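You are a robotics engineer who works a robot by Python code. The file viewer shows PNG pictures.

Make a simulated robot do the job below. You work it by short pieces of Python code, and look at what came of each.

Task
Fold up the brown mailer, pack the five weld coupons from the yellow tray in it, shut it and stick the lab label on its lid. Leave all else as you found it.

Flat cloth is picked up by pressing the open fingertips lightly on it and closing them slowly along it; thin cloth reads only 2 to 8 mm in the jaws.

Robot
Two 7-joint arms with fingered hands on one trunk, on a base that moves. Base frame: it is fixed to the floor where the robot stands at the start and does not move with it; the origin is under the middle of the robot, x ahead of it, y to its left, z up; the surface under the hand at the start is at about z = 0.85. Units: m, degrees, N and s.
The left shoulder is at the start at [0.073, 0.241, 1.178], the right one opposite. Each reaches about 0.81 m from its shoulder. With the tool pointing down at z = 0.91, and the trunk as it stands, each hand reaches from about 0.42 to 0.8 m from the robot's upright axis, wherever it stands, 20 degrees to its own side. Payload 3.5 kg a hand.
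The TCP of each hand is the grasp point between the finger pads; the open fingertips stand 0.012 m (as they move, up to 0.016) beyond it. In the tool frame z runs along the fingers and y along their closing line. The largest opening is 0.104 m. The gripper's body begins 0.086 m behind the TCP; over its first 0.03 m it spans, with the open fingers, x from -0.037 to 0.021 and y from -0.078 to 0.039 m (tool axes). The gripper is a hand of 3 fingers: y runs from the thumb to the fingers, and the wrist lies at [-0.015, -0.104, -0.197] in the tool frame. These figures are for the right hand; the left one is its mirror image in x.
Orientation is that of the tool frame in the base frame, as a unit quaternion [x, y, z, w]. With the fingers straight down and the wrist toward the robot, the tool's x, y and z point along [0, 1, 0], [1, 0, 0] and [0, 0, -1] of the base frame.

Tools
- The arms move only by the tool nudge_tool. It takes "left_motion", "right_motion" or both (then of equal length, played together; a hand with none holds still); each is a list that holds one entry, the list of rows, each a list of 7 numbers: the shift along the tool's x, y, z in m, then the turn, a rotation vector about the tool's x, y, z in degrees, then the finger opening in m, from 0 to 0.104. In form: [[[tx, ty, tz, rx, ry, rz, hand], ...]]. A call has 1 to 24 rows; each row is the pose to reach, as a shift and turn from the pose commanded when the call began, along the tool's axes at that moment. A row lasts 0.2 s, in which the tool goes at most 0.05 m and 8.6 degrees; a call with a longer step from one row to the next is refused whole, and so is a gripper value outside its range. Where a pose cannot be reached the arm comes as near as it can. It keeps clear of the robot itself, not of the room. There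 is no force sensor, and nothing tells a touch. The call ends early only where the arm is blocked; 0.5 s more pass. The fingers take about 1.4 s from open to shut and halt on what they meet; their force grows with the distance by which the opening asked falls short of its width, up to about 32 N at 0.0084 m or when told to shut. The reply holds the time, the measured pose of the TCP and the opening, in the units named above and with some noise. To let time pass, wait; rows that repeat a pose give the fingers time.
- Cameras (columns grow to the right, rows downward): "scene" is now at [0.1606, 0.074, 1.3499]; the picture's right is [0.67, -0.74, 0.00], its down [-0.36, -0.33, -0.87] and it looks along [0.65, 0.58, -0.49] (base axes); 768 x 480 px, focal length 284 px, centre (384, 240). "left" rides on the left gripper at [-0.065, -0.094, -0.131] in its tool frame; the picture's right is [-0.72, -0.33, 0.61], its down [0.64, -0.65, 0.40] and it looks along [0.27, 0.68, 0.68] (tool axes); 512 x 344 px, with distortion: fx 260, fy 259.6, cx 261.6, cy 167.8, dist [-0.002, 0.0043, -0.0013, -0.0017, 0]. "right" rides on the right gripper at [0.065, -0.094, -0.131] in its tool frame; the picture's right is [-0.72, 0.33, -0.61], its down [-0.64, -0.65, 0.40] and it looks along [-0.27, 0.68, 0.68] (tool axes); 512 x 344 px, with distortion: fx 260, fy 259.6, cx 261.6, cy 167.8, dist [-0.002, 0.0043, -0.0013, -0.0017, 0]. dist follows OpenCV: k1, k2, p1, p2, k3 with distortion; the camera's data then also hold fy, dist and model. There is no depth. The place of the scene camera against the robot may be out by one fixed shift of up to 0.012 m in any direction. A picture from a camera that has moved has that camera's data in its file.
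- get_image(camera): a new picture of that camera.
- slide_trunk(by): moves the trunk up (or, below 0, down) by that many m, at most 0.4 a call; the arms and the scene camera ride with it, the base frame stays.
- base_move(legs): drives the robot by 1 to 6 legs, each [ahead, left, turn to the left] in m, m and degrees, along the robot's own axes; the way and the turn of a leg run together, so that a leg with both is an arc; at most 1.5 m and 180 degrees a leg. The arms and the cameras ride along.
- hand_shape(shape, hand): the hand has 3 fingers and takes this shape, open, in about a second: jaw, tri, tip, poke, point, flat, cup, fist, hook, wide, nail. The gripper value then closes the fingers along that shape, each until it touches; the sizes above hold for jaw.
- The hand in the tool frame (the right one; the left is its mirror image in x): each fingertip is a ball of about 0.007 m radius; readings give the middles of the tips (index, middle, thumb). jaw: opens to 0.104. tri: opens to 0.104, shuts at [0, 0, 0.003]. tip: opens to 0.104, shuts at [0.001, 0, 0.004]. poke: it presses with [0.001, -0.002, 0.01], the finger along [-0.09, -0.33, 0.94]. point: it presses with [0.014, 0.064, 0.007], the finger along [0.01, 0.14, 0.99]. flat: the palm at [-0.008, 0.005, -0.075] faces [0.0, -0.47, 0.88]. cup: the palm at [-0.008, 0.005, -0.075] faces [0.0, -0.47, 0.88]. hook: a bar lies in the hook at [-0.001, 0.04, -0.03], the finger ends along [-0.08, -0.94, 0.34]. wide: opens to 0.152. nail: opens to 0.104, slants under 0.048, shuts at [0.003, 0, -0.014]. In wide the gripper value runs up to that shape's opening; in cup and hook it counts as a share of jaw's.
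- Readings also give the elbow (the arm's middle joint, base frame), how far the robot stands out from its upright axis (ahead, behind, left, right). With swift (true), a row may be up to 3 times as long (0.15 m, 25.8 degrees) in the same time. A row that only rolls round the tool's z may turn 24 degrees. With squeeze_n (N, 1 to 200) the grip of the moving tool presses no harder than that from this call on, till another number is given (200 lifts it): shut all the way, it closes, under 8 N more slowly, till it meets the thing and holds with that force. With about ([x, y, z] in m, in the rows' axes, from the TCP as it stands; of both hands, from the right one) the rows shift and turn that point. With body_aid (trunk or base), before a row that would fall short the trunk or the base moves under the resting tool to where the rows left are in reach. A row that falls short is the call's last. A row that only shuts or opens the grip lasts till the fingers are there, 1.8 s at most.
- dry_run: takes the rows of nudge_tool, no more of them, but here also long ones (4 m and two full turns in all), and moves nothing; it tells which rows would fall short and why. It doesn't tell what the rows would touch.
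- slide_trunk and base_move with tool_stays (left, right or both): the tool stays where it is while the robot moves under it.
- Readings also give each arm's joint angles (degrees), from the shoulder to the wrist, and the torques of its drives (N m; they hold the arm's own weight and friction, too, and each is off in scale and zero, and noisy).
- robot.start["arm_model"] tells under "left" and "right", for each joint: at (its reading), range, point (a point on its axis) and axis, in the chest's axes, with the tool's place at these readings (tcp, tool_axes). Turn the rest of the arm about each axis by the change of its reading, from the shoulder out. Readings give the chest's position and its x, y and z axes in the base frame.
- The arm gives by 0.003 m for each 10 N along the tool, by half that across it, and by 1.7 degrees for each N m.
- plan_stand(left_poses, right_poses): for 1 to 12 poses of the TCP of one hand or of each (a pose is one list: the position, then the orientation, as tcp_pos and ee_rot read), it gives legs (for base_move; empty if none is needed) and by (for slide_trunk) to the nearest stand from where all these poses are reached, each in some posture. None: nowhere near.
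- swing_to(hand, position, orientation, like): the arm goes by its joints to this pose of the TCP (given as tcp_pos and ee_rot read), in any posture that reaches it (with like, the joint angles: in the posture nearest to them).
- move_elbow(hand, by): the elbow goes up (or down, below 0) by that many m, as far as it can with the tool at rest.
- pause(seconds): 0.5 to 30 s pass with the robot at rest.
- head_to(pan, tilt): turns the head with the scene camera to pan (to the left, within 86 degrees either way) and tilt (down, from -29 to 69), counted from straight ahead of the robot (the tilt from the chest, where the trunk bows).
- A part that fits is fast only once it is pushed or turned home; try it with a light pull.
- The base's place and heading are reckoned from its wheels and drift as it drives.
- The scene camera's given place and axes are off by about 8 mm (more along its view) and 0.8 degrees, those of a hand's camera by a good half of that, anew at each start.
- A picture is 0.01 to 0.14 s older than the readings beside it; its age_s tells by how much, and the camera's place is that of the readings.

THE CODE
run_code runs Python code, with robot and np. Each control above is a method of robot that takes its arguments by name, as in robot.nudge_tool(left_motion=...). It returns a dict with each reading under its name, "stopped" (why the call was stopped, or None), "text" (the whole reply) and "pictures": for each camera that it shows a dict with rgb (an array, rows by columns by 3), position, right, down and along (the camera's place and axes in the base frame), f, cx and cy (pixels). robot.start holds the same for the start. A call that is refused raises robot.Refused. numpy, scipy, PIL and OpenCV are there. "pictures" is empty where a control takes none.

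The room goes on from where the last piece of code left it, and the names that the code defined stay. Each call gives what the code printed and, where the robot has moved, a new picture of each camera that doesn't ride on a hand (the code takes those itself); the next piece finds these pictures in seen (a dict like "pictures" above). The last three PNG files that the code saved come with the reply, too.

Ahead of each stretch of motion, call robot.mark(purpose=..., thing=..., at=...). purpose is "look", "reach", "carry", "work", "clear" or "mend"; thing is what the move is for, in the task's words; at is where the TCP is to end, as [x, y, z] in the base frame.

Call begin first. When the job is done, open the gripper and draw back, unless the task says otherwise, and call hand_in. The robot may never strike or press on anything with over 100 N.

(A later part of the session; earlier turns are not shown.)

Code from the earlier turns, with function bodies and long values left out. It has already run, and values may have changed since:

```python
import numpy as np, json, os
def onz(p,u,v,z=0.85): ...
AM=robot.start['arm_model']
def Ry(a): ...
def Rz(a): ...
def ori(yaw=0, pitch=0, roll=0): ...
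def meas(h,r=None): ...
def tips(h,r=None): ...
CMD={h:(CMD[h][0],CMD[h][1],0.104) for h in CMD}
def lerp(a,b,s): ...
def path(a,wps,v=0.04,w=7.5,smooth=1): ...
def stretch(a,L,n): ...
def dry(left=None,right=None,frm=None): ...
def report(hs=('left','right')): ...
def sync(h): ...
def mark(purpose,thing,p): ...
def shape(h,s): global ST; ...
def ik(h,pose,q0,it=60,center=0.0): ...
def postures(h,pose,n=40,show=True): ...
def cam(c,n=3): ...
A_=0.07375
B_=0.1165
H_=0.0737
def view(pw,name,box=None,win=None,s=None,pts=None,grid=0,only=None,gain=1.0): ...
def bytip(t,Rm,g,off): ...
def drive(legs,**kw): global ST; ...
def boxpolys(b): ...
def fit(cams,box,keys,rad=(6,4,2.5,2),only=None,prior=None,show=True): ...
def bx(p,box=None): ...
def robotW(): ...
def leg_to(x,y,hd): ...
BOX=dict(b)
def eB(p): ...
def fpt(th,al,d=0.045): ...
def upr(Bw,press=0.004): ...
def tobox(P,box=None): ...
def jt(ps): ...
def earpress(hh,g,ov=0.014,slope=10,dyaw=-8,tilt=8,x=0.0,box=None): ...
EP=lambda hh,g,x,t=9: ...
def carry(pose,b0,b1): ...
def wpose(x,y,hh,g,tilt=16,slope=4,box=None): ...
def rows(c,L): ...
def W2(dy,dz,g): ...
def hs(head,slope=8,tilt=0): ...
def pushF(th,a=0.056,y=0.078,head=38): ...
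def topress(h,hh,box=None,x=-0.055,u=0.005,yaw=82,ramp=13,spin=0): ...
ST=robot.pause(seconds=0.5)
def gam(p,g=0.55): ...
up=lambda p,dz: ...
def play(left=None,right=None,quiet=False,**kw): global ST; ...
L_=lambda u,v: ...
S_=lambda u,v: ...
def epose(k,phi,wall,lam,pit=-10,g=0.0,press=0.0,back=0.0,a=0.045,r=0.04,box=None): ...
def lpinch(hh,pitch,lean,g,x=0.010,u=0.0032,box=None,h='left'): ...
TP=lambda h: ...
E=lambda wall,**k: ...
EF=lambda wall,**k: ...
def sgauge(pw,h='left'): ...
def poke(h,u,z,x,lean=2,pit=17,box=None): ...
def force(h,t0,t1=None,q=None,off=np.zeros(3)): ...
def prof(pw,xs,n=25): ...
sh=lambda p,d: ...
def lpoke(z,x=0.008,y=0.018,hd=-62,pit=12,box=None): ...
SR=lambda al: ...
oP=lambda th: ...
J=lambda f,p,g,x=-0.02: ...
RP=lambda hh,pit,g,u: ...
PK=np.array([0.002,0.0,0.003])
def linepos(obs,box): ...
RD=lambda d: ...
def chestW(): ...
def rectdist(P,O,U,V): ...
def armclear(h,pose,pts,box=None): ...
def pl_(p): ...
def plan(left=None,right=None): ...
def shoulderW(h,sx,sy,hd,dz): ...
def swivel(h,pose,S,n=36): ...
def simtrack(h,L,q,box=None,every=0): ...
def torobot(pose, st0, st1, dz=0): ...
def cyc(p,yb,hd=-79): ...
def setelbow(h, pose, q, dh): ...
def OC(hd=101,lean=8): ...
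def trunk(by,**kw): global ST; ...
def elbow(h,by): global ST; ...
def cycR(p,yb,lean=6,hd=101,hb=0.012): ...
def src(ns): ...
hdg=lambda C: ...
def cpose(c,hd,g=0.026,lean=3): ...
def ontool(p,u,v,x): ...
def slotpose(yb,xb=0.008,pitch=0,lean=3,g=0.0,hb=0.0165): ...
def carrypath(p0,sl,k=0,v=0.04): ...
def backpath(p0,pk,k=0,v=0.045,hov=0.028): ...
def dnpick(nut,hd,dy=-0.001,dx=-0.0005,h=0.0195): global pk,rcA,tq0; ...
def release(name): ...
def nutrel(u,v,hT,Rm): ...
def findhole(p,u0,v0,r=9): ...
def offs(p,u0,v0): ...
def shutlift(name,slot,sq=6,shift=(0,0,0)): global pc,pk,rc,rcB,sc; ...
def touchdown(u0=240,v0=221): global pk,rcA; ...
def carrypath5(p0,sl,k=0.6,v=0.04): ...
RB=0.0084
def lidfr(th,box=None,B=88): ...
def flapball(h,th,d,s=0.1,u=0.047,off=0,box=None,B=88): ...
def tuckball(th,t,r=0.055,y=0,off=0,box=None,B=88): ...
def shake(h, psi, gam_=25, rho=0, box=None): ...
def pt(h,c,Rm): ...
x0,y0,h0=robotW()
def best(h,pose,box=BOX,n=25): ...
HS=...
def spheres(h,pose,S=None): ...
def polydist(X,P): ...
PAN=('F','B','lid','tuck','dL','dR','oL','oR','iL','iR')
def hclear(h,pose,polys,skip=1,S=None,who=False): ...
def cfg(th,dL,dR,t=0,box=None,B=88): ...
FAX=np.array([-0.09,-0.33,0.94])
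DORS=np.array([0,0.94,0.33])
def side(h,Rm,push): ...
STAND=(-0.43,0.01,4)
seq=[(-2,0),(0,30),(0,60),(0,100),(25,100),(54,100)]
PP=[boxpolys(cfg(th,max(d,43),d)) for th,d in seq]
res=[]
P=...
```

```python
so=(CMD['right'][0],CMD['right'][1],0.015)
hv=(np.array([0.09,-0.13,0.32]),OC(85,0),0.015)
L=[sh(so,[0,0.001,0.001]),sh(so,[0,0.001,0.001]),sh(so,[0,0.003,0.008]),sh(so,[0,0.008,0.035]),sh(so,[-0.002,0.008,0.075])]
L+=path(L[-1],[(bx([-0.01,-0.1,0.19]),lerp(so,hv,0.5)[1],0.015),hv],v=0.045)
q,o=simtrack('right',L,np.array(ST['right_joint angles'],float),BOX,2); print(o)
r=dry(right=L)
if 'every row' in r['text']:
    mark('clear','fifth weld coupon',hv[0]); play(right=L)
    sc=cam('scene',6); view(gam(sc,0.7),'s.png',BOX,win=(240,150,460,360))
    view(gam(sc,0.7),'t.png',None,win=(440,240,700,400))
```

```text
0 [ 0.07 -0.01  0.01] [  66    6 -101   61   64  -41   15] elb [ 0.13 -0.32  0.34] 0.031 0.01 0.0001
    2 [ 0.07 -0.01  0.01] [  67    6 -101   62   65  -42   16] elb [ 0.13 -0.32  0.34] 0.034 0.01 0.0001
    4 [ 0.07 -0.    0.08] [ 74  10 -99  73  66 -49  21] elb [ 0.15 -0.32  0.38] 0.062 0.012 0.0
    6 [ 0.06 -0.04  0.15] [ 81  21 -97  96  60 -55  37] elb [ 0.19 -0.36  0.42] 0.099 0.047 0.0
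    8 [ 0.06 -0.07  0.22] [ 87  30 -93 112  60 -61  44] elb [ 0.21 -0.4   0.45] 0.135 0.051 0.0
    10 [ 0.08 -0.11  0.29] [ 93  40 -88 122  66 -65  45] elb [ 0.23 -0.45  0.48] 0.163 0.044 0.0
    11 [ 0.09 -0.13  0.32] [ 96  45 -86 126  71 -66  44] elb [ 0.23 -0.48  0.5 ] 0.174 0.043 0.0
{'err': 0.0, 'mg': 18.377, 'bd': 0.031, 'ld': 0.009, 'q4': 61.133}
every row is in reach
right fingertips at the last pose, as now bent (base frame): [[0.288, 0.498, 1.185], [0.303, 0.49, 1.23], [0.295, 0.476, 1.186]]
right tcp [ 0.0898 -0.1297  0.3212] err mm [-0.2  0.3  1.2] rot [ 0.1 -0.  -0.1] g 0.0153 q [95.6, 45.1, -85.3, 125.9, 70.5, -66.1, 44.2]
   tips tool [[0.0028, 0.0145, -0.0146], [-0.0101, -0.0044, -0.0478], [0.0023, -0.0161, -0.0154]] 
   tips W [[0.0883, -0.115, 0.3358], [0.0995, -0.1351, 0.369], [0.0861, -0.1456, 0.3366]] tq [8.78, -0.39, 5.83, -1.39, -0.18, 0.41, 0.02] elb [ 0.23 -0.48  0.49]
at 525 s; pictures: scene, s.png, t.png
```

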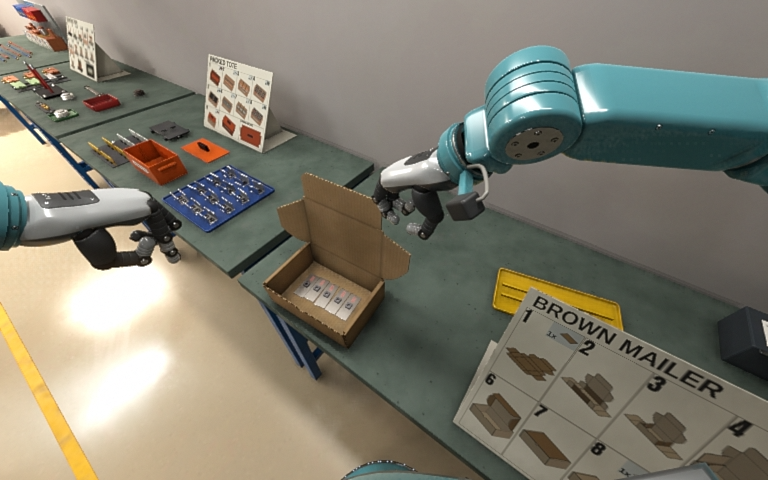

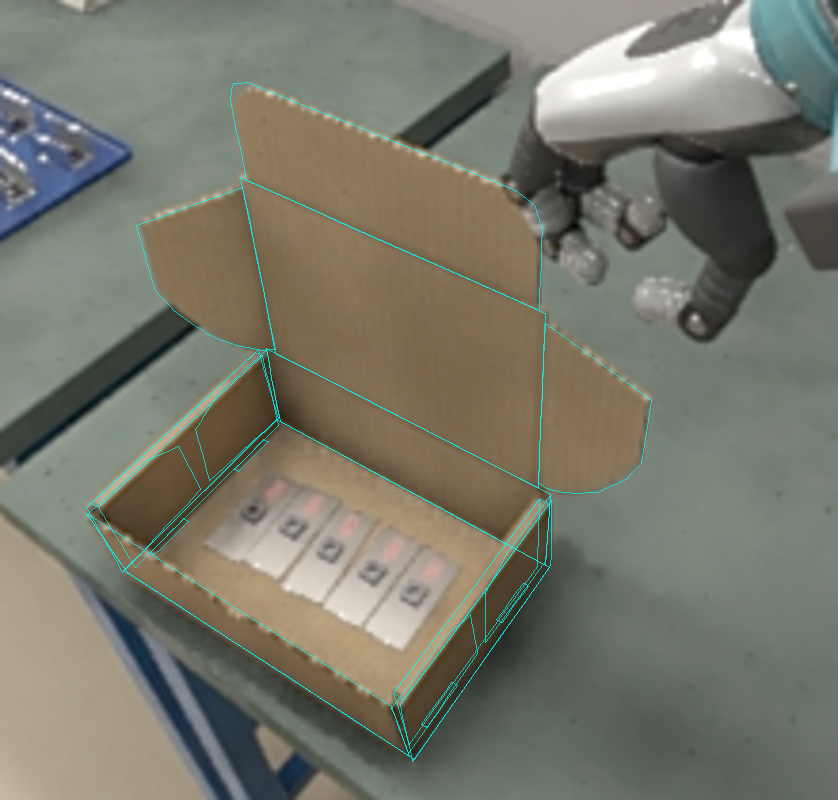

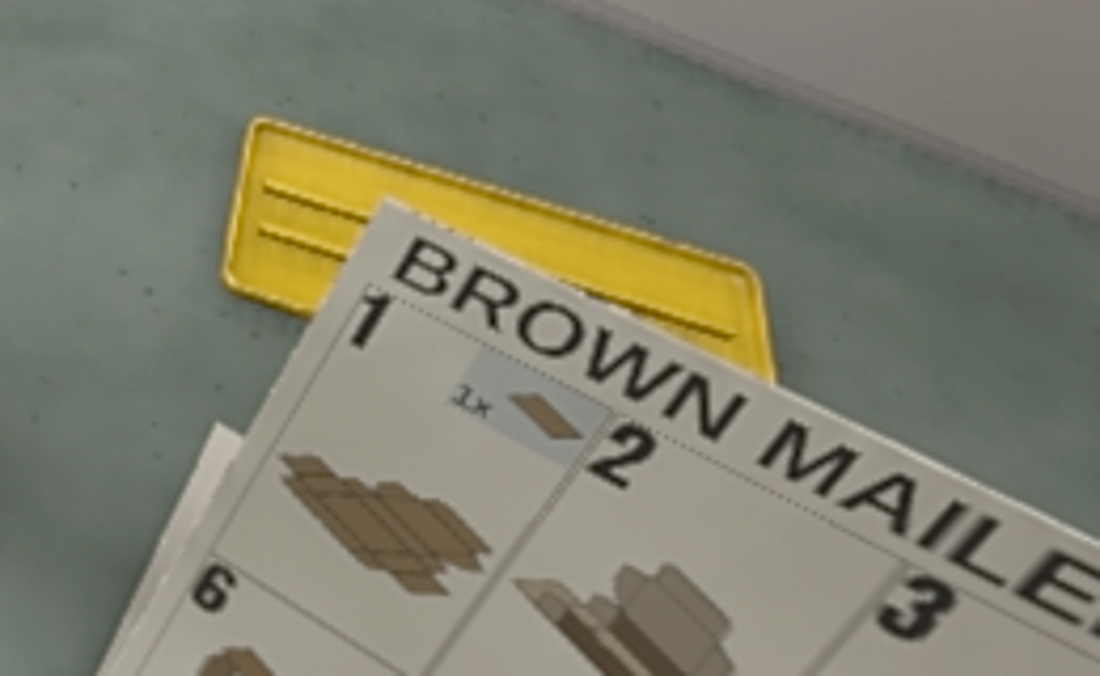

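```python
lg=leg_to(-0.435,0.012,4); print(lg)
mark('reach','dust flaps of the mailer',np.array([-0.02,-0.04,0.32]))
drive([lg]); report()
sc=cam('scene',8)
b=fit([sc],BOX,['x','y','yaw','F','B','lid','dL','dR'])
view(gam(sc,0.7),'s.png',b,win=(200,100,500,380))
```

```text
[-0.016054601631929503, 0.41083460337272604, -39.31]
stopped None [] [-0.2558, 0.42, 25.1] robot W [-0.445  0.013  0.   ]
left tcp [-0.0537  0.2662  0.3203] err mm [-0.5 -1.2  0.8] rot [-0.1 -0.3 -0.4] g 0.0002 q [45.9, 76.4, -35.1, 130.8, 83.1, -56.1, 6.7]
   tips tool [[-0.0038, 0.0001, 0.0029], [0.0095, -0.0033, -0.0463], [-0.0066, -0.0029, -0.0406]] 
   tips W [[-0.0557, 0.263, 0.3175], [-0.0562, 0.2808, 0.3653], [-0.0656, 0.2677, 0.3598]] tq [6.74, 6.36, 5.42, 0.17, -0.06, 0.68, 0.0] elb [-0.36  0.54  0.44]
right tcp [-0.029  -0.0541  0.3204] err mm [0.1 0.3 1.2] rot [ 0.1 -0.1 -0.1] g 0.0153 q [95.5, 44.9, -85.4, 125.7, 70.6, -66.2, 44.1]
   tips tool [[0.0028, 0.0145, -0.0146], [-0.0101, -0.0044, -0.0478], [0.0023, -0.0161, -0.0154]] 
   tips W [[-0.0206, -0.042, 0.335], [-0.0252, -0.0644, 0.3682], [-0.0422, -0.0636, 0.3358]] tq [8.67, 0.01, 5.84, -0.63, -0.26, 0.4, 0.04] elb [-0.15 -0.41  0.5 ]
{'x': 0.0556, 'y': 0.0305, 'yaw': 2.9, 'F': 85.2, 'B': 85.4, 'lid': 2.2, 'dL': 41.2, 'dR': 79.7} n [589] med 0.45
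at 528 s; pictures: scene, s.png
```

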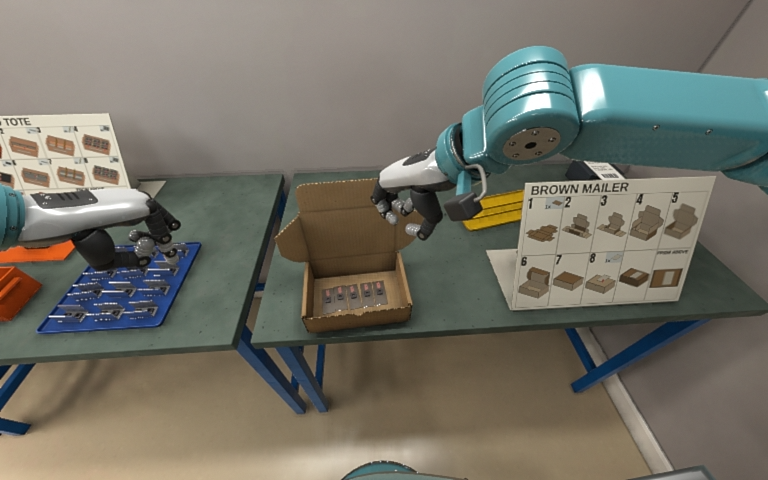

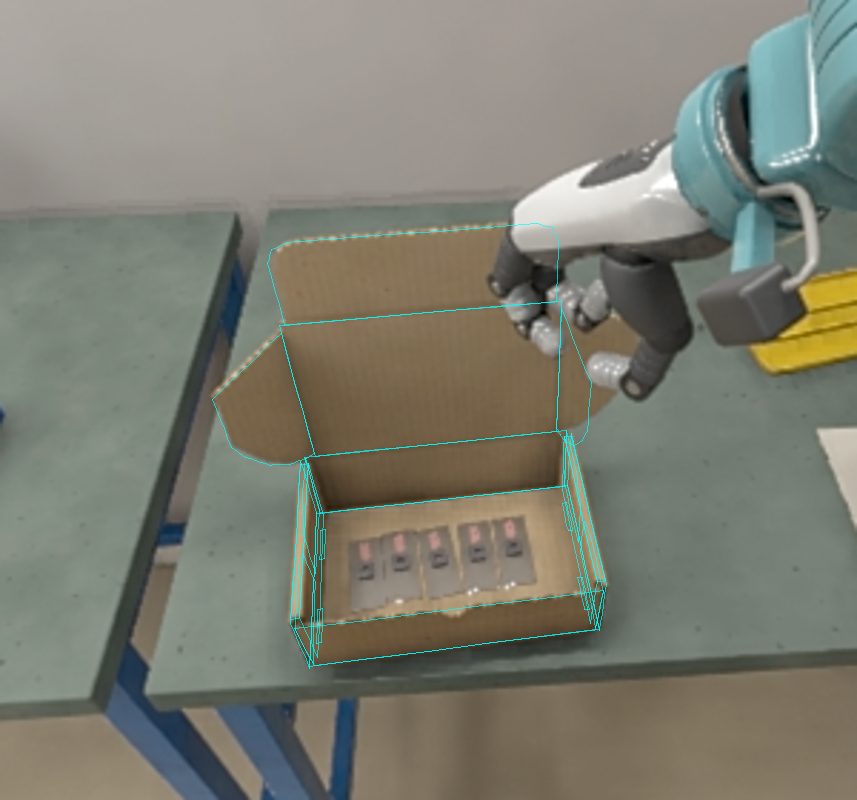

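```python
rc=cam('right',6)
b=fit([sc],dict(b,dR=0),['x','y','yaw','F','B','lid','dL']); b2=fit([rc],b,['x','y','yaw','F'])
view(gam(rc,0.7),'r.png',b2,pts=list(tips('right')))
BOX.update(x=0.056,y=0.033,yaw=3.0,F=85.5,B=85.5,lid=2,dL=42,dR=0,tuck=0)
Rl=CMD['left'][1]; print('left y axis',Rl[:,1],np.degrees(np.arctan2(Rl[1,1],Rl[0,1])))
RR=shake('right',57,40,5); RL=shake('left',55,40,5)
PB=boxpolys(BOX)
def simall(h,L,q=None,polys=None,every=3,skip=0):
    q=np.array(ST[h+'_joint angles'] if q is None else q,float); rg=np.array(AM[h]['range']); mn=dict(cl=(9,),bd=9,mg=999,e=0,dq=0)
    for i,p in enumerate(L):
        q1,e,pts=ik(h,p,q); dq=np.abs(q1-q).max(); q=q1; bd=armclear(h,p,pts)[0]; P=polys[i] if isinstance(polys,list) else polys
        c=hclear(h,p,P,skip,who=True) if P else (9,)
        mn.update(cl=min(mn['cl'],c),bd=round(min(mn['bd'],bd),3),mg=round(min(mn['mg'],np.min(np.minimum(q-rg[:,0],rg[:,1]-q)))),e=round(max(mn['e'],e),4),dq=round(max(mn['dq'],dq)))
        if every and (i%every==0 or i==len(L)-1): print('   ',i,np.round(p[0],3),np.round(q).astype(int),'elb',np.round(pts[3],2),round(bd,3),c)
    print(h,len(L),mn); return q
r0=pt('right',flapball('right',-2.5,0,s=0.095,off=0.008,B=85.5),RR)
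c0=CMD['right']; c0=(c0[0],c0[1],0.104)
LR=path(c0,[pt('right',bx([0.0,-0.17,0.26]),lerp(c0,r0,0.6)[1]),pt('right',bx([0.07,-0.205,0.195]),RR),pt('right',bx([0.1,-0.185,0.178]),RR),r0],v=0.03)
simall('right',LR,polys=PB,every=2)
for hd in (-25,0):
    Rp=ori(BOX['yaw']+hd,12); lp=pt('left',bx([0.023,0.044,0.025]),Rp)
    LL=path(CMD['left'],[pt('left',bx([-0.02,0.08,0.19]),Rp),up(lp,0.06),lp],v=0.04)
    q=simall('left',LL+[up(lp,-0.012)],polys=PB,every=4)
```

```text
{'x': 0.0558, 'y': 0.0293, 'yaw': 2.9, 'F': 85.1, 'B': 85.3, 'lid': 2.5, 'dL': 39.8} n [532] med 0.38
{'x': 0.0562, 'y': 0.0306, 'yaw': 2.8, 'F': 85.5} n [443] med 0.5
left y axis [ 0.75351527 -0.63478073  0.17107938] -40.111652499530365
    0 [-0.016 -0.067  0.311] [ 92  49 -85 126  67 -62  48] elb [-0.16 -0.43  0.48] 0.293 (0.1378, 'tuck', 7)
    2 [ 0.011 -0.091  0.295] [ 86  56 -85 125  59 -55  57] elb [-0.19 -0.45  0.46] 0.256 (0.1139, 'tuck', 7)
    4 [ 0.038 -0.116  0.278] [ 79  60 -83 123  51 -47  68] elb [-0.21 -0.47  0.44] 0.209 (0.1055, 'tuck', 7)
    6 [ 0.065 -0.139  0.26 ] [ 72  63 -81 120  41 -41  83] elb [-0.23 -0.48  0.43] 0.164 (0.0979, 'dR', 0)
    8 [ 0.093 -0.152  0.235] [ 63  61 -77 115  28 -38 100] elb [-0.23 -0.47  0.4 ] 0.125 (0.0641, 'dR', 0)
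    10 [ 0.121 -0.165  0.209] [ 53  58 -71 108  16 -37 116] elb [-0.23 -0.46  0.37] 0.092 (0.0355, 'dR', 0)
    12 [ 0.149 -0.16   0.187] [ 50  51 -68 100  11 -36 122] elb [-0.22 -0.44  0.35] 0.082 (0.0175, 'dR', 0)
    14 [ 0.163 -0.133  0.174] [ 50  45 -68  95   9 -36 122] elb [-0.21 -0.42  0.33] 0.104 (0.0077, 'dR', 0)
    15 [ 0.162 -0.116  0.169] [ 50  43 -68  94   7 -38 123] elb [-0.2  -0.41  0.33] 0.12 (0.0018, 'dR', 9)
right 16 {'cl': (0.0018, 'dR', 9), 'bd': np.float64(0.081), 'mg': 18, 'e': np.float64(0.0), 'dq': 8}
    0 [-0.039  0.242  0.298] [ 46  69 -39 131  71 -59  16] elb [-0.33  0.53  0.41] 0.578 (0.1646, 'dL', 0)
    4 [0.018 0.14  0.214] [ 44  41 -52 122  31 -69  37] elb [-0.25  0.44  0.31] 0.455 (0.0809, 'dL', 0)
    8 [0.073 0.083 0.089] [ 40  24 -60  94  15 -53  39] elb [-0.24  0.36  0.26] 0.387 (0.0267, 'lid', 7)
    11 [0.077 0.08  0.016] [ 36  19 -61  80   9 -40  40] elb [-0.25  0.33  0.24] 0.381 (0.0057, 'bench', 0)
left 12 {'cl': (0.0057, 'bench', 0), 'bd': np.float64(0.381), 'mg': 13, 'e': np.float64(0.0001), 'dq': 13}
    0 [-0.039  0.242  0.298] [ 47  69 -40 133  66 -61  23] elb [-0.33  0.53  0.41] 0.578 (0.1645, 'dL', 0)
    4 [0.017 0.139 0.214] [ 45  33 -57 124  15 -88  58] elb [-0.24  0.41  0.3 ] 0.455 (0.0809, 'dL', 7)
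    8 [0.072 0.083 0.089] [ 42  17 -66  93  -3 -73  68] elb [-0.23  0.32  0.26] 0.347 (0.0306, 'lid', 7)
    11 [0.076 0.08  0.016] [ 38  13 -69  78  -9 -62  73] elb [-0.24  0.3   0.24] 0.33 (0.0057, 'bench', 0)
left 12 {'cl': (0.0057, 'bench', 0), 'bd': np.float64(0.33), 'mg': 10, 'e': np.float64(0.0002), 'dq': 17}
at 528 s; pictures: r.png
```

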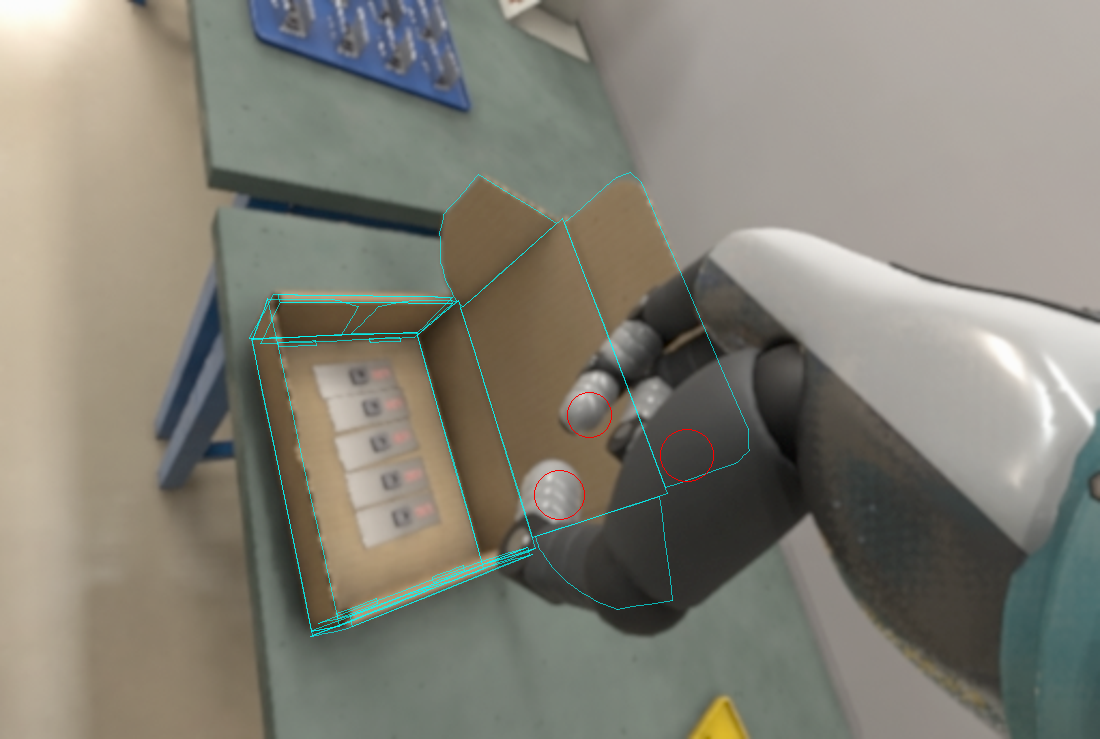

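```python
BOX.update(y=0.031,yaw=2.9,dL=41)
PB=boxpolys(BOX); RR=shake('right',60,40,5); RL=shake('left',56,40,5)
uu=lambda d:0.055-0.0073*np.radians(d)
r0=pt('right',flapball('right',-2.5,0,s=0.097,u=uu(0),off=0.007,B=85.5),RR)
c0=CMD['right']; c0=(c0[0],c0[1],0.104)
LR=path(c0,[pt('right',bx([0.0,-0.17,0.26]),lerp(c0,r0,0.6)[1]),pt('right',bx([0.07,-0.21,0.197]),RR),pt('right',bx([0.098,-0.19,0.18]),RR),r0],v=0.03)
simall('right',LR,polys=PB,every=0)
print([np.round(tobox(onz(rc,u/1100*512,v/1100*512,0.011)),4) for u,v in [(359,376),(372,407),(380,441)]])
Rp=ori(BOX['yaw']-25,12); lp=pt('left',bx([0.024,0.044,0.024]),Rp)
LL=path(CMD['left'],[pt('left',bx([-0.02,0.08,0.19]),Rp),up(lp,0.06),lp],v=0.03)
simall('left',LL,polys=PB,every=0)
n=max(len(LL),len(LR)); LL=stretch(CMD['left'],LL,n); LR=stretch(c0,LR,n)
mark('reach','right dust flap',r0[0])
shape('right','poke')
r=dry(left=LL,right=LR)
if 'every row' in r['text']:
    play(left=LL,right=LR,squeeze_n=200)
    sc=cam('scene',6); rc=cam('right',4); lc=cam('left',4)
    view(gam(sc,0.7),'s.png',BOX,win=(230,130,500,380),pts=list(tips('right'))+list(tips('left')))
    view(gam(rc,0.7),'r.png',BOX,pts=list(tips('right')))
    view(gam(lc,0.7),'l.png',BOX,pts=list(tips('left')))
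```

```text
right 16 {'cl': (0.0053, 'dR', 1), 'bd': np.float64(0.073), 'mg': 18, 'e': np.float64(0.0), 'dq': 8}
[array([0.0013, 0.0717, 0.011 ]), array([0.0057, 0.0422, 0.011 ]), array([0.0051, 0.0114, 0.011 ])]
left 15 {'cl': (0.0167, 'bench', 0), 'bd': np.float64(0.379), 'mg': 13, 'e': np.float64(0.0), 'dq': 10}
every row is in reach
left fingertips at the last pose, as now bent (base frame): [[0.206, 0.67, 0.876], [0.193, 0.682, 0.924], [0.194, 0.667, 0.918]]
right fingertips at the last pose, as now bent (base frame): [[0.363, 0.524, 1.021], [0.353, 0.48, 1.042], [0.357, 0.498, 1.055]]
left tcp [0.0775 0.0737 0.0286] err mm [-0.4 -4.6  1.7] rot [-0.1 -0.2 -0.5] g 0.0002 q [36.2, 19.1, -60.3, 81.8, 10.0, -42.6, 38.1]
   tips tool [[-0.0038, 0.0001, 0.0029], [0.0095, -0.0033, -0.0463], [-0.0066, -0.0029, -0.0406]] 
   tips W [[0.0767, 0.0699, 0.0258], [0.0691, 0.0875, 0.0731], [0.0644, 0.072, 0.0677]] tq [10.99, -0.6, 3.73, 3.68, -0.23, 0.42, 0.02] elb [-0.25  0.34  0.24]
right tcp [ 0.1617 -0.1261  0.1726] err mm [0.1 0.5 1.7] rot [-0.1 -0.   0.2] g 0.0 q [49.3, 44.8, -66.8, 94.2, 12.0, -33.7, 116.4]
   tips tool [[0.0014, -0.0001, 0.0034], [-0.0083, -0.0038, -0.0462], [0.0067, -0.002, -0.0408]] 
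   tips W [[0.1631, -0.1228, 0.1715], [0.1404, -0.1611, 0.1958], [0.1471, -0.149, 0.2039]] tq [8.75, 2.97, 5.64, 3.76, -0.32, 0.56, -0.03] elb [-0.21 -0.41  0.33]
at 534 s; pictures: scene, s.png, r.png, l.png
```

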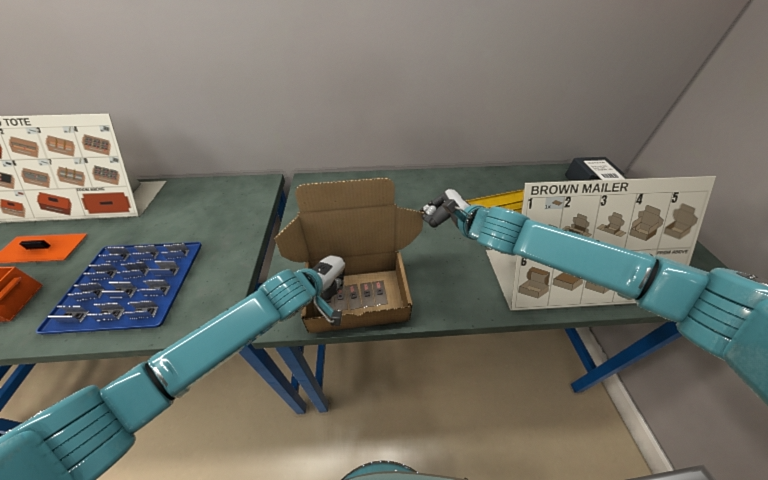

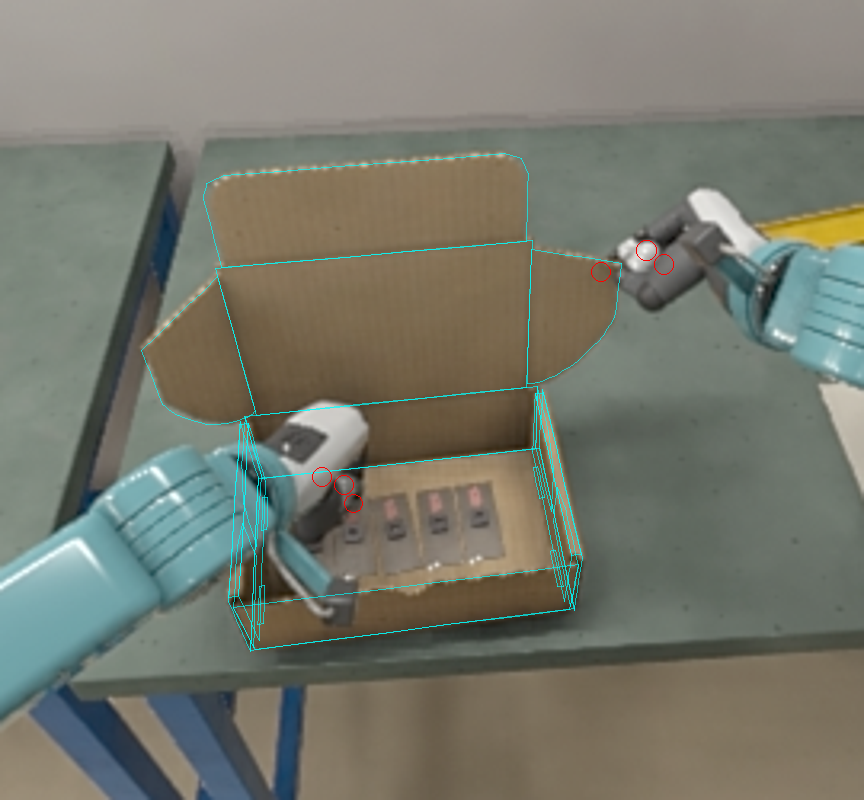

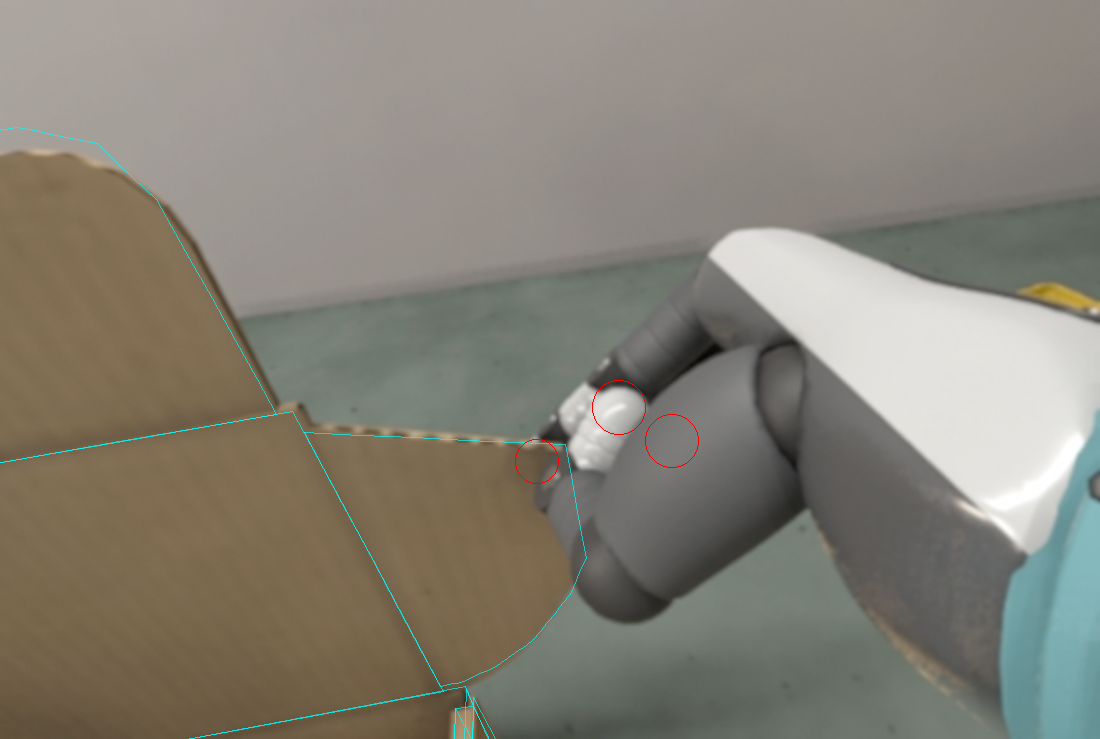

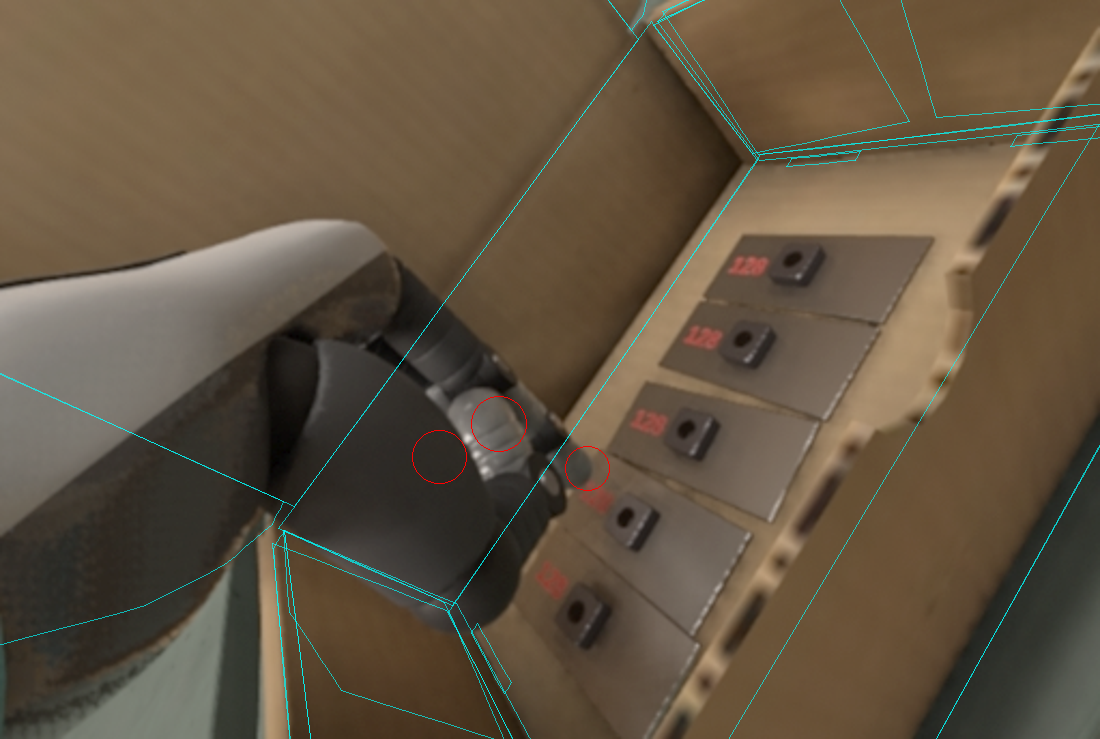

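```python
sync('left'); tqL=ST['left_joint torques']; tqR=ST['right_joint torques']
lp0=pt('left',bx([0.026,0.042,0.018]),Rp); lp1=pt('left',bx([0.026,0.042,0.004]),Rp)
ds=[0,0,0,6,15,26,38,50,62,74,85,95]
LR=[r0,r0]+[pt('right',flapball('right',-2.5+2.5*min(1,d/40),d,s=0.097,u=uu(d),B=85.5+2*min(1,d/40)),RR) for d in ds[2:]]
LL=[lp0,lerp(lp0,lp1,0.6),lp1]
mark('work','right dust flap',LR[-1][0])
play(left=LL,right=LR); print(force('left',tqL),force('right',tqR))
sc=cam('scene',6); rc=cam('right',4)
b=fit([sc],dict(BOX,dR=92,B=87),['x','y','yaw','B','lid','dL','dR'])
view(gam(sc,0.7),'s.png',b,win=(230,130,500,380),pts=list(tips('right'))+list(tips('left')))
view(gam(rc,0.7),'r.png',b,pts=list(tips('right')))
```

```text
left tcp [0.0805 0.0757 0.0149] err mm [ 0.5 -0.7  8. ] rot [-0.5 -0.6 -0.1] g 0.0002 q [35.3, 17.9, -59.9, 78.0, 8.5, -39.1, 38.4]
   tips tool [[-0.0021, 0.0003, 0.0018], [0.0095, -0.0033, -0.0463], [-0.0066, -0.0029, -0.0406]] 
   tips W [[0.0803, 0.0735, 0.0132], [0.0717, 0.0897, 0.0593], [0.0671, 0.0742, 0.0539]] tq [5.95, 0.71, 1.05, -0.02, 0.13, -0.53, -0.1] elb [-0.25  0.33  0.24]
right tcp [ 0.0927 -0.0822  0.1747] err mm [-0.8 -2.6  2.9] rot [-0.1 -0.   0.2] g 0.0 q [41.0, 44.1, -64.2, 109.9, 1.4, -47.4, 121.9]
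   tips tool [[0.0016, 0.004, 0.0032], [-0.0083, -0.0028, -0.047], [0.0067, -0.002, -0.0408]] 
   tips W [[0.0978, -0.0807, 0.1741], [0.0721, -0.1182, 0.1985], [0.0781, -0.1051, 0.206]] tq [6.61, 0.01, 2.65, 7.04, 0.18, 1.5, -0.01] elb [-0.23 -0.41  0.31]
(array([  2.8,  -1.6, -12.8]), array([ 0. , -0. , -0. , -0. ,  0. , -0.1,  0. ])) (array([-8.3,  3.8,  0.4]), array([-0.1,  0. ,  0.3, -0.1,  0.4,  0.2, -0.1]))
{'x': 0.0515, 'y': 0.0366, 'yaw': 0.3, 'B': 89.8, 'lid': -0.3, 'dL': 42.8, 'dR': 92.9} n [416] med 0.46
at 537 s; pictures: scene, s.png, r.png
```

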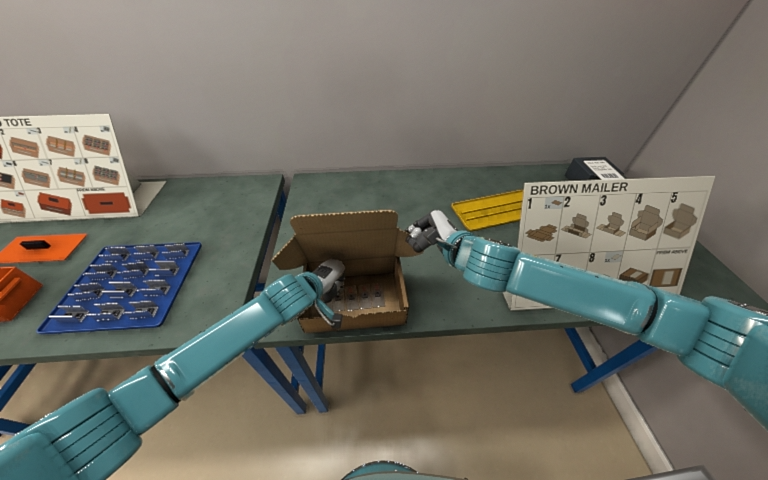

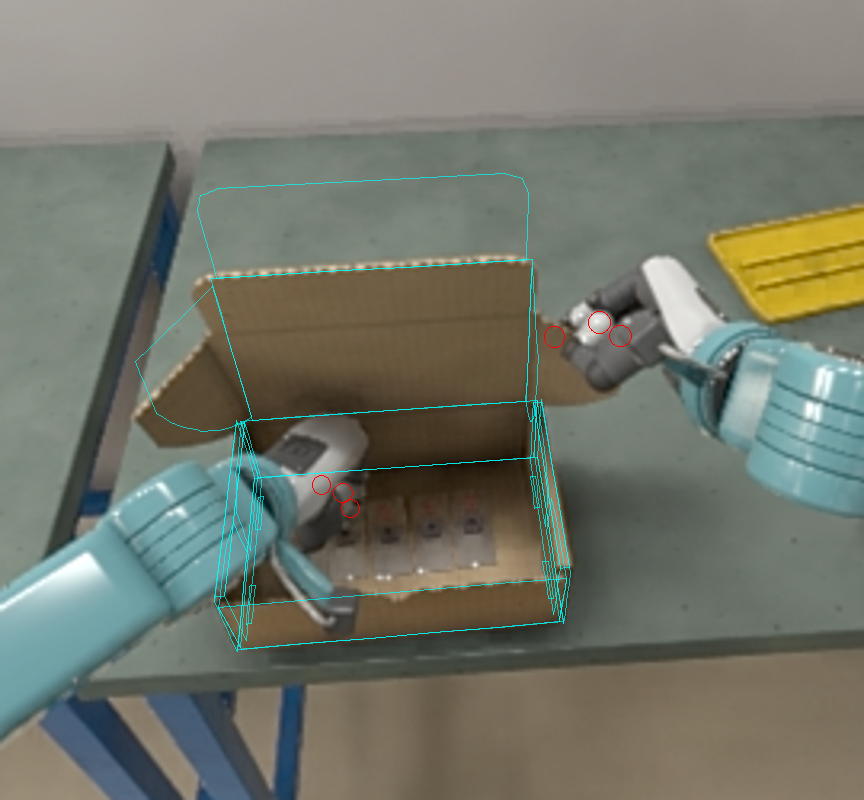

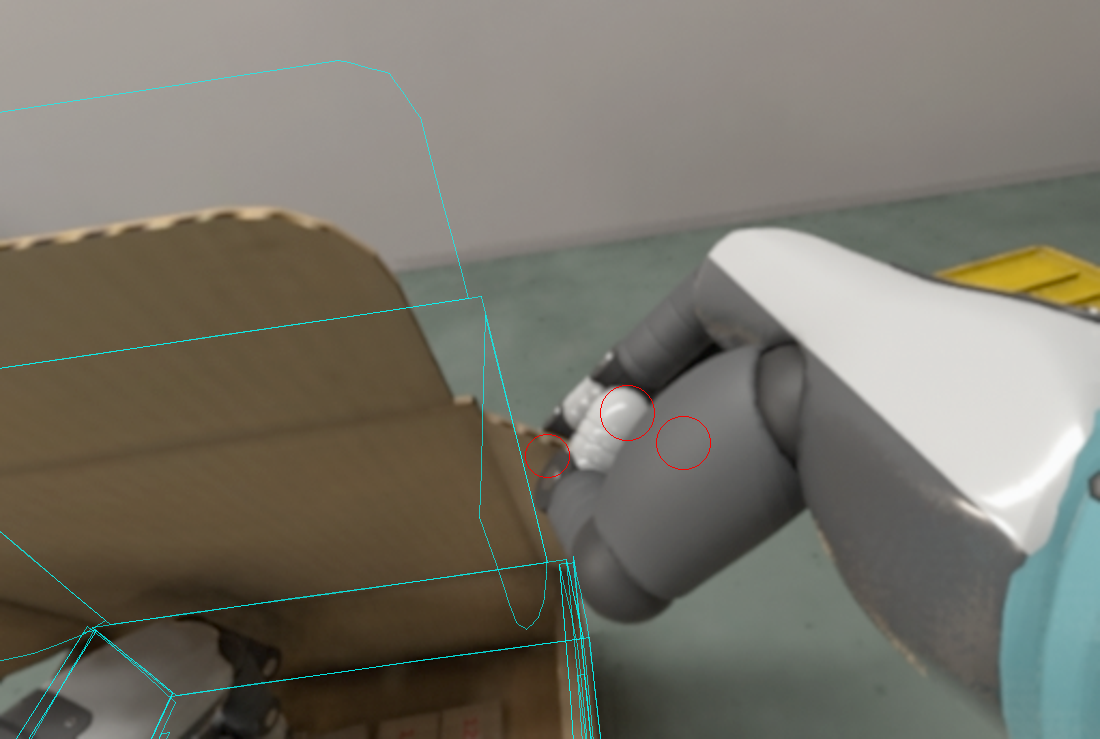

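```python
lc=cam('left',4)
b=fit([sc],dict(b,B=90,lid=20,dR=20),['x','y','yaw','F','B','lid','dL','dR','tuck'],rad=(8,6,4,2.5,2))
b3=fit([sc,rc],b,['x','y','yaw','F','B','lid','dL','dR','tuck'])
view(gam(sc,0.6),'s.png',b3,win=(250,190,470,350),pts=list(tips('right'))+list(tips('left')))
view(gam(rc,0.6),'r.png',b3,pts=list(tips('right')))
view(gam(lc,0.6),'l.png',b3,pts=list(tips('left')))
P3=boxpolys(b3); print(hclear('left',meas('left'),P3,1,who=True),hclear('right',meas('right'),P3,1,who=True),tobox(tips('right'),b3))
```

```text
{'x': 0.0514, 'y': 0.0364, 'yaw': -0.0, 'F': 86.0, 'B': 89.0, 'lid': 18.4, 'dL': 43.0, 'dR': 24.9, 'tuck': 2.2} n [479] med 0.38
{'x': 0.0516, 'y': 0.0379, 'yaw': 0.2, 'F': 85.3, 'B': 90.2, 'lid': 16.7, 'dL': 42.7, 'dR': 23.0, 'tuck': 2.5} n [484, 133] med 0.46
(0.0073, 'lid', 8) (0.0031, 'dR', 1) [[ 0.04570866 -0.11870309  0.17412861]
 [ 0.01980606 -0.15613147  0.19846916]
 [ 0.02592926 -0.14307217  0.20595522]]
at 537 s; pictures: s.png, r.png, l.png
```

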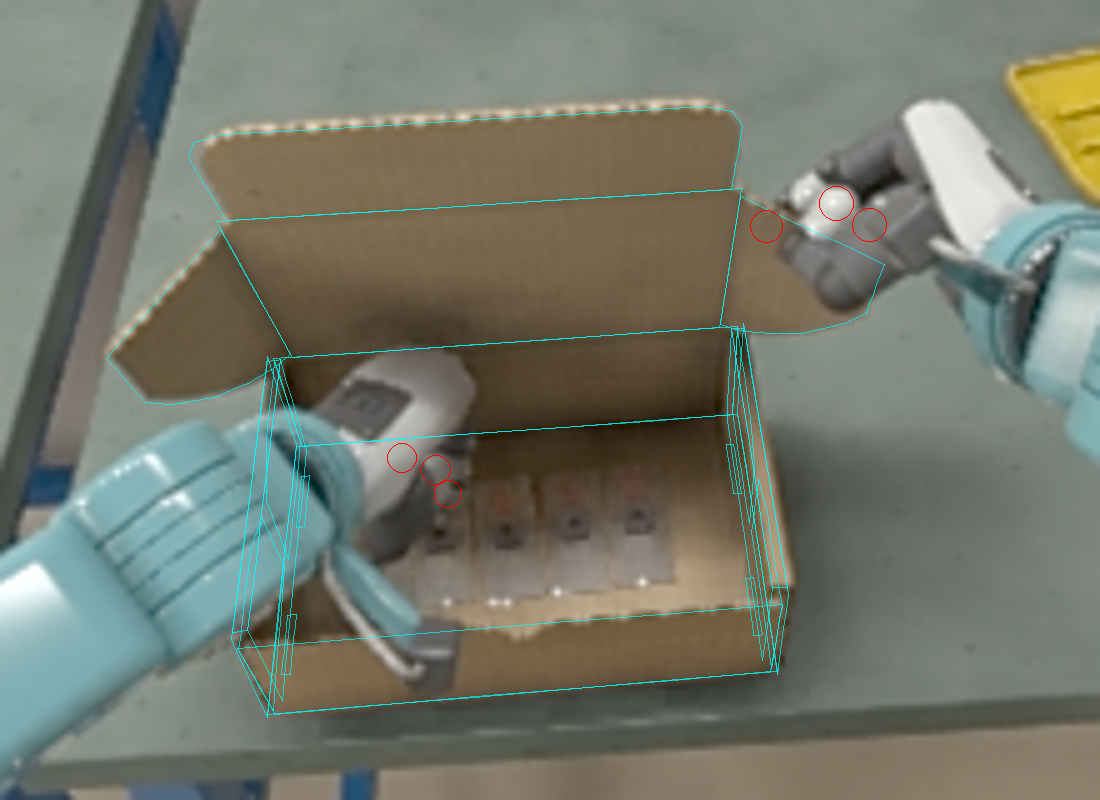

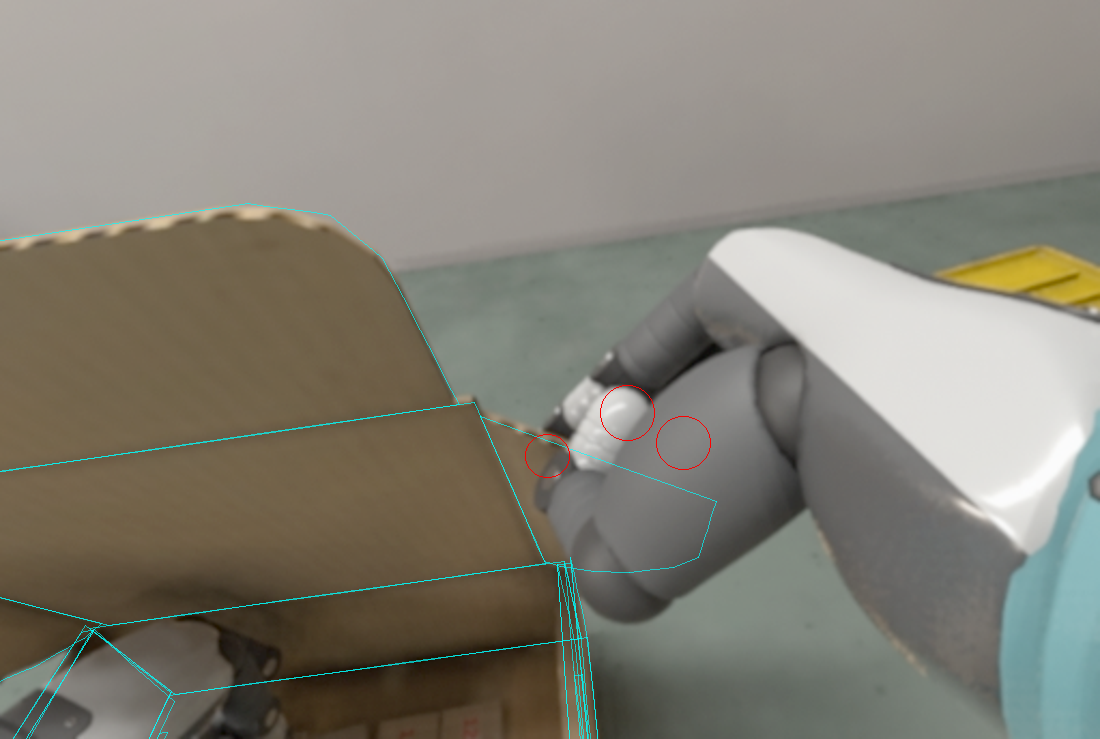

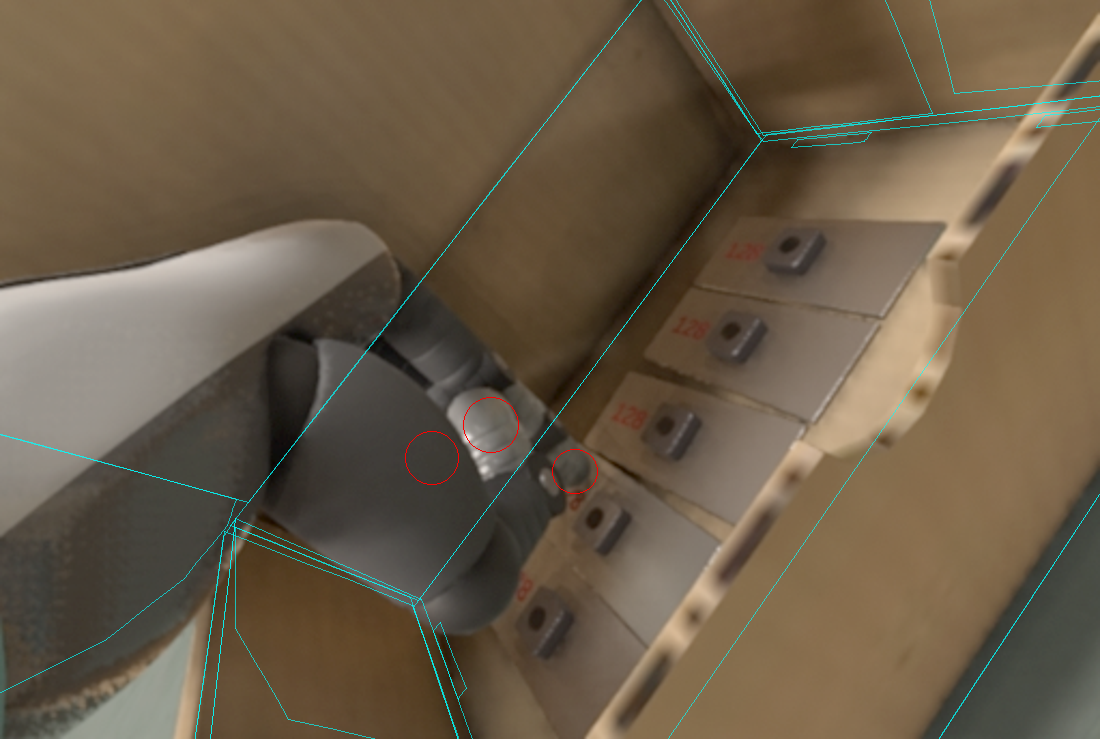

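```python
BOX.update({k:b3[k] for k in ('x','y','yaw','F','dL')})
def tipS(g):
    a=g/2
    return np.array([[0.001,a+0.007,0.004,.0073],[0.0005,-a-0.008,0.003,.0083],[0.003,a*0.85+0.017,-0.011,.008],[0.006,a*0.5+0.034,-0.033,.009],[0.008,a*0.25+0.031,-0.06,.01],[0.01,0.028,-0.085,.013],
     [-0.009,-0.003,-0.047,.008],[-0.01,0.012,-0.038,.008],[-0.012,0.031,-0.042,.01],[-0.013,0.028,-0.085,.013],
     [0.001,-a*0.7-0.025,-0.015,.01],[0,-a*0.3-0.038,-0.052,.016],[-0.003,-0.042,-0.095,.025],
     [-0.005,0,-0.1,.028],[-0.008,-0.04,-0.13,.033],[-0.012,-0.075,-0.165,.04],[-0.015,-0.104,-0.197,.05],[0.065,-0.094,-0.131,.028],[0.03,-0.085,-0.148,.012]])
TM=np.array([0.001,-0.0007,0.0035])
def fpinch(h,th,d,psi,gm=25,s=0.097,u=0.048,g=0.0,B=88,box=None,rho=0):
    c=flapball(h,th,d,s,u,off=-RB,box=box,B=B); Rm=shake(h,psi,gm,rho,box)
    return bytip(c,Rm,g,TM*[1 if h=='right' else -1,1,1])
c0=CMD['right']; out=pt('right',bx([0.082,-0.215,0.183]),shake('right',62,32,0))
L=path(c0,[pt('right',bx([0.07,-0.15,0.174]),c0[1]),out],v=0.018)
simall('right',L,every=0)
mark('mend','right dust flap',out[0]); play(right=L); print(force('left',tqL))
shape('right','tip')
sc=cam('scene',6); rc=cam('right',4)
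b=fit([sc],dict(b3,B=87,lid=8,dR=10),['x','y','yaw','B','lid','dL','dR','tuck'],rad=(8,6,4,2.5,2)); b3=fit([sc,rc],b,['x','y','yaw','F','B','lid','dL','dR','tuck'])
view(gam(sc,0.6),'s.png',b3,win=(250,160,490,350),pts=list(tips('right'))+list(tips('left')))
view(gam(rc,0.6),'r.png',b3,pts=list(tips('right')))
```

```text
right 7 {'cl': (9,), 'bd': np.float64(0.059), 'mg': 36, 'e': np.float64(0.0), 'dq': 3}
right tcp [ 0.1326 -0.1788  0.1838] err mm [-0.2  1.2  0.9] rot [ 0.1 -0.1 -0. ] g 0.0 q [39.8, 54.8, -59.4, 101.1, 8.0, -27.0, 127.9]
   tips tool [[0.002, -0.0009, 0.0034], [-0.0083, -0.0028, -0.047], [0.0067, -0.002, -0.0408]] 
   tips W [[0.1337, -0.1749, 0.1837], [0.1095, -0.2167, 0.2015], [0.1163, -0.2054, 0.211]] tq [7.8, 4.04, 4.97, 3.64, -0.16, 0.51, -0.03] elb [-0.25 -0.46  0.34]
(array([-1. ,  0.9, -8.6]), array([ 0.1, -0.1,  0. , -0. ,  0.2, -0.3,  0. ]))
{'x': 0.0514, 'y': 0.0362, 'yaw': 0.2, 'B': 88.8, 'lid': 5.6, 'dL': 43.7, 'dR': 10.7, 'tuck': 4.4} n [520] med 0.44
{'x': 0.0515, 'y': 0.0366, 'yaw': -0.0, 'F': 85.8, 'B': 89.5, 'lid': 4.5, 'dL': 44.7, 'dR': 7.7, 'tuck': 4.8} n [517, 55] med 0.4
at 541 s; pictures: scene, s.png, r.png
```

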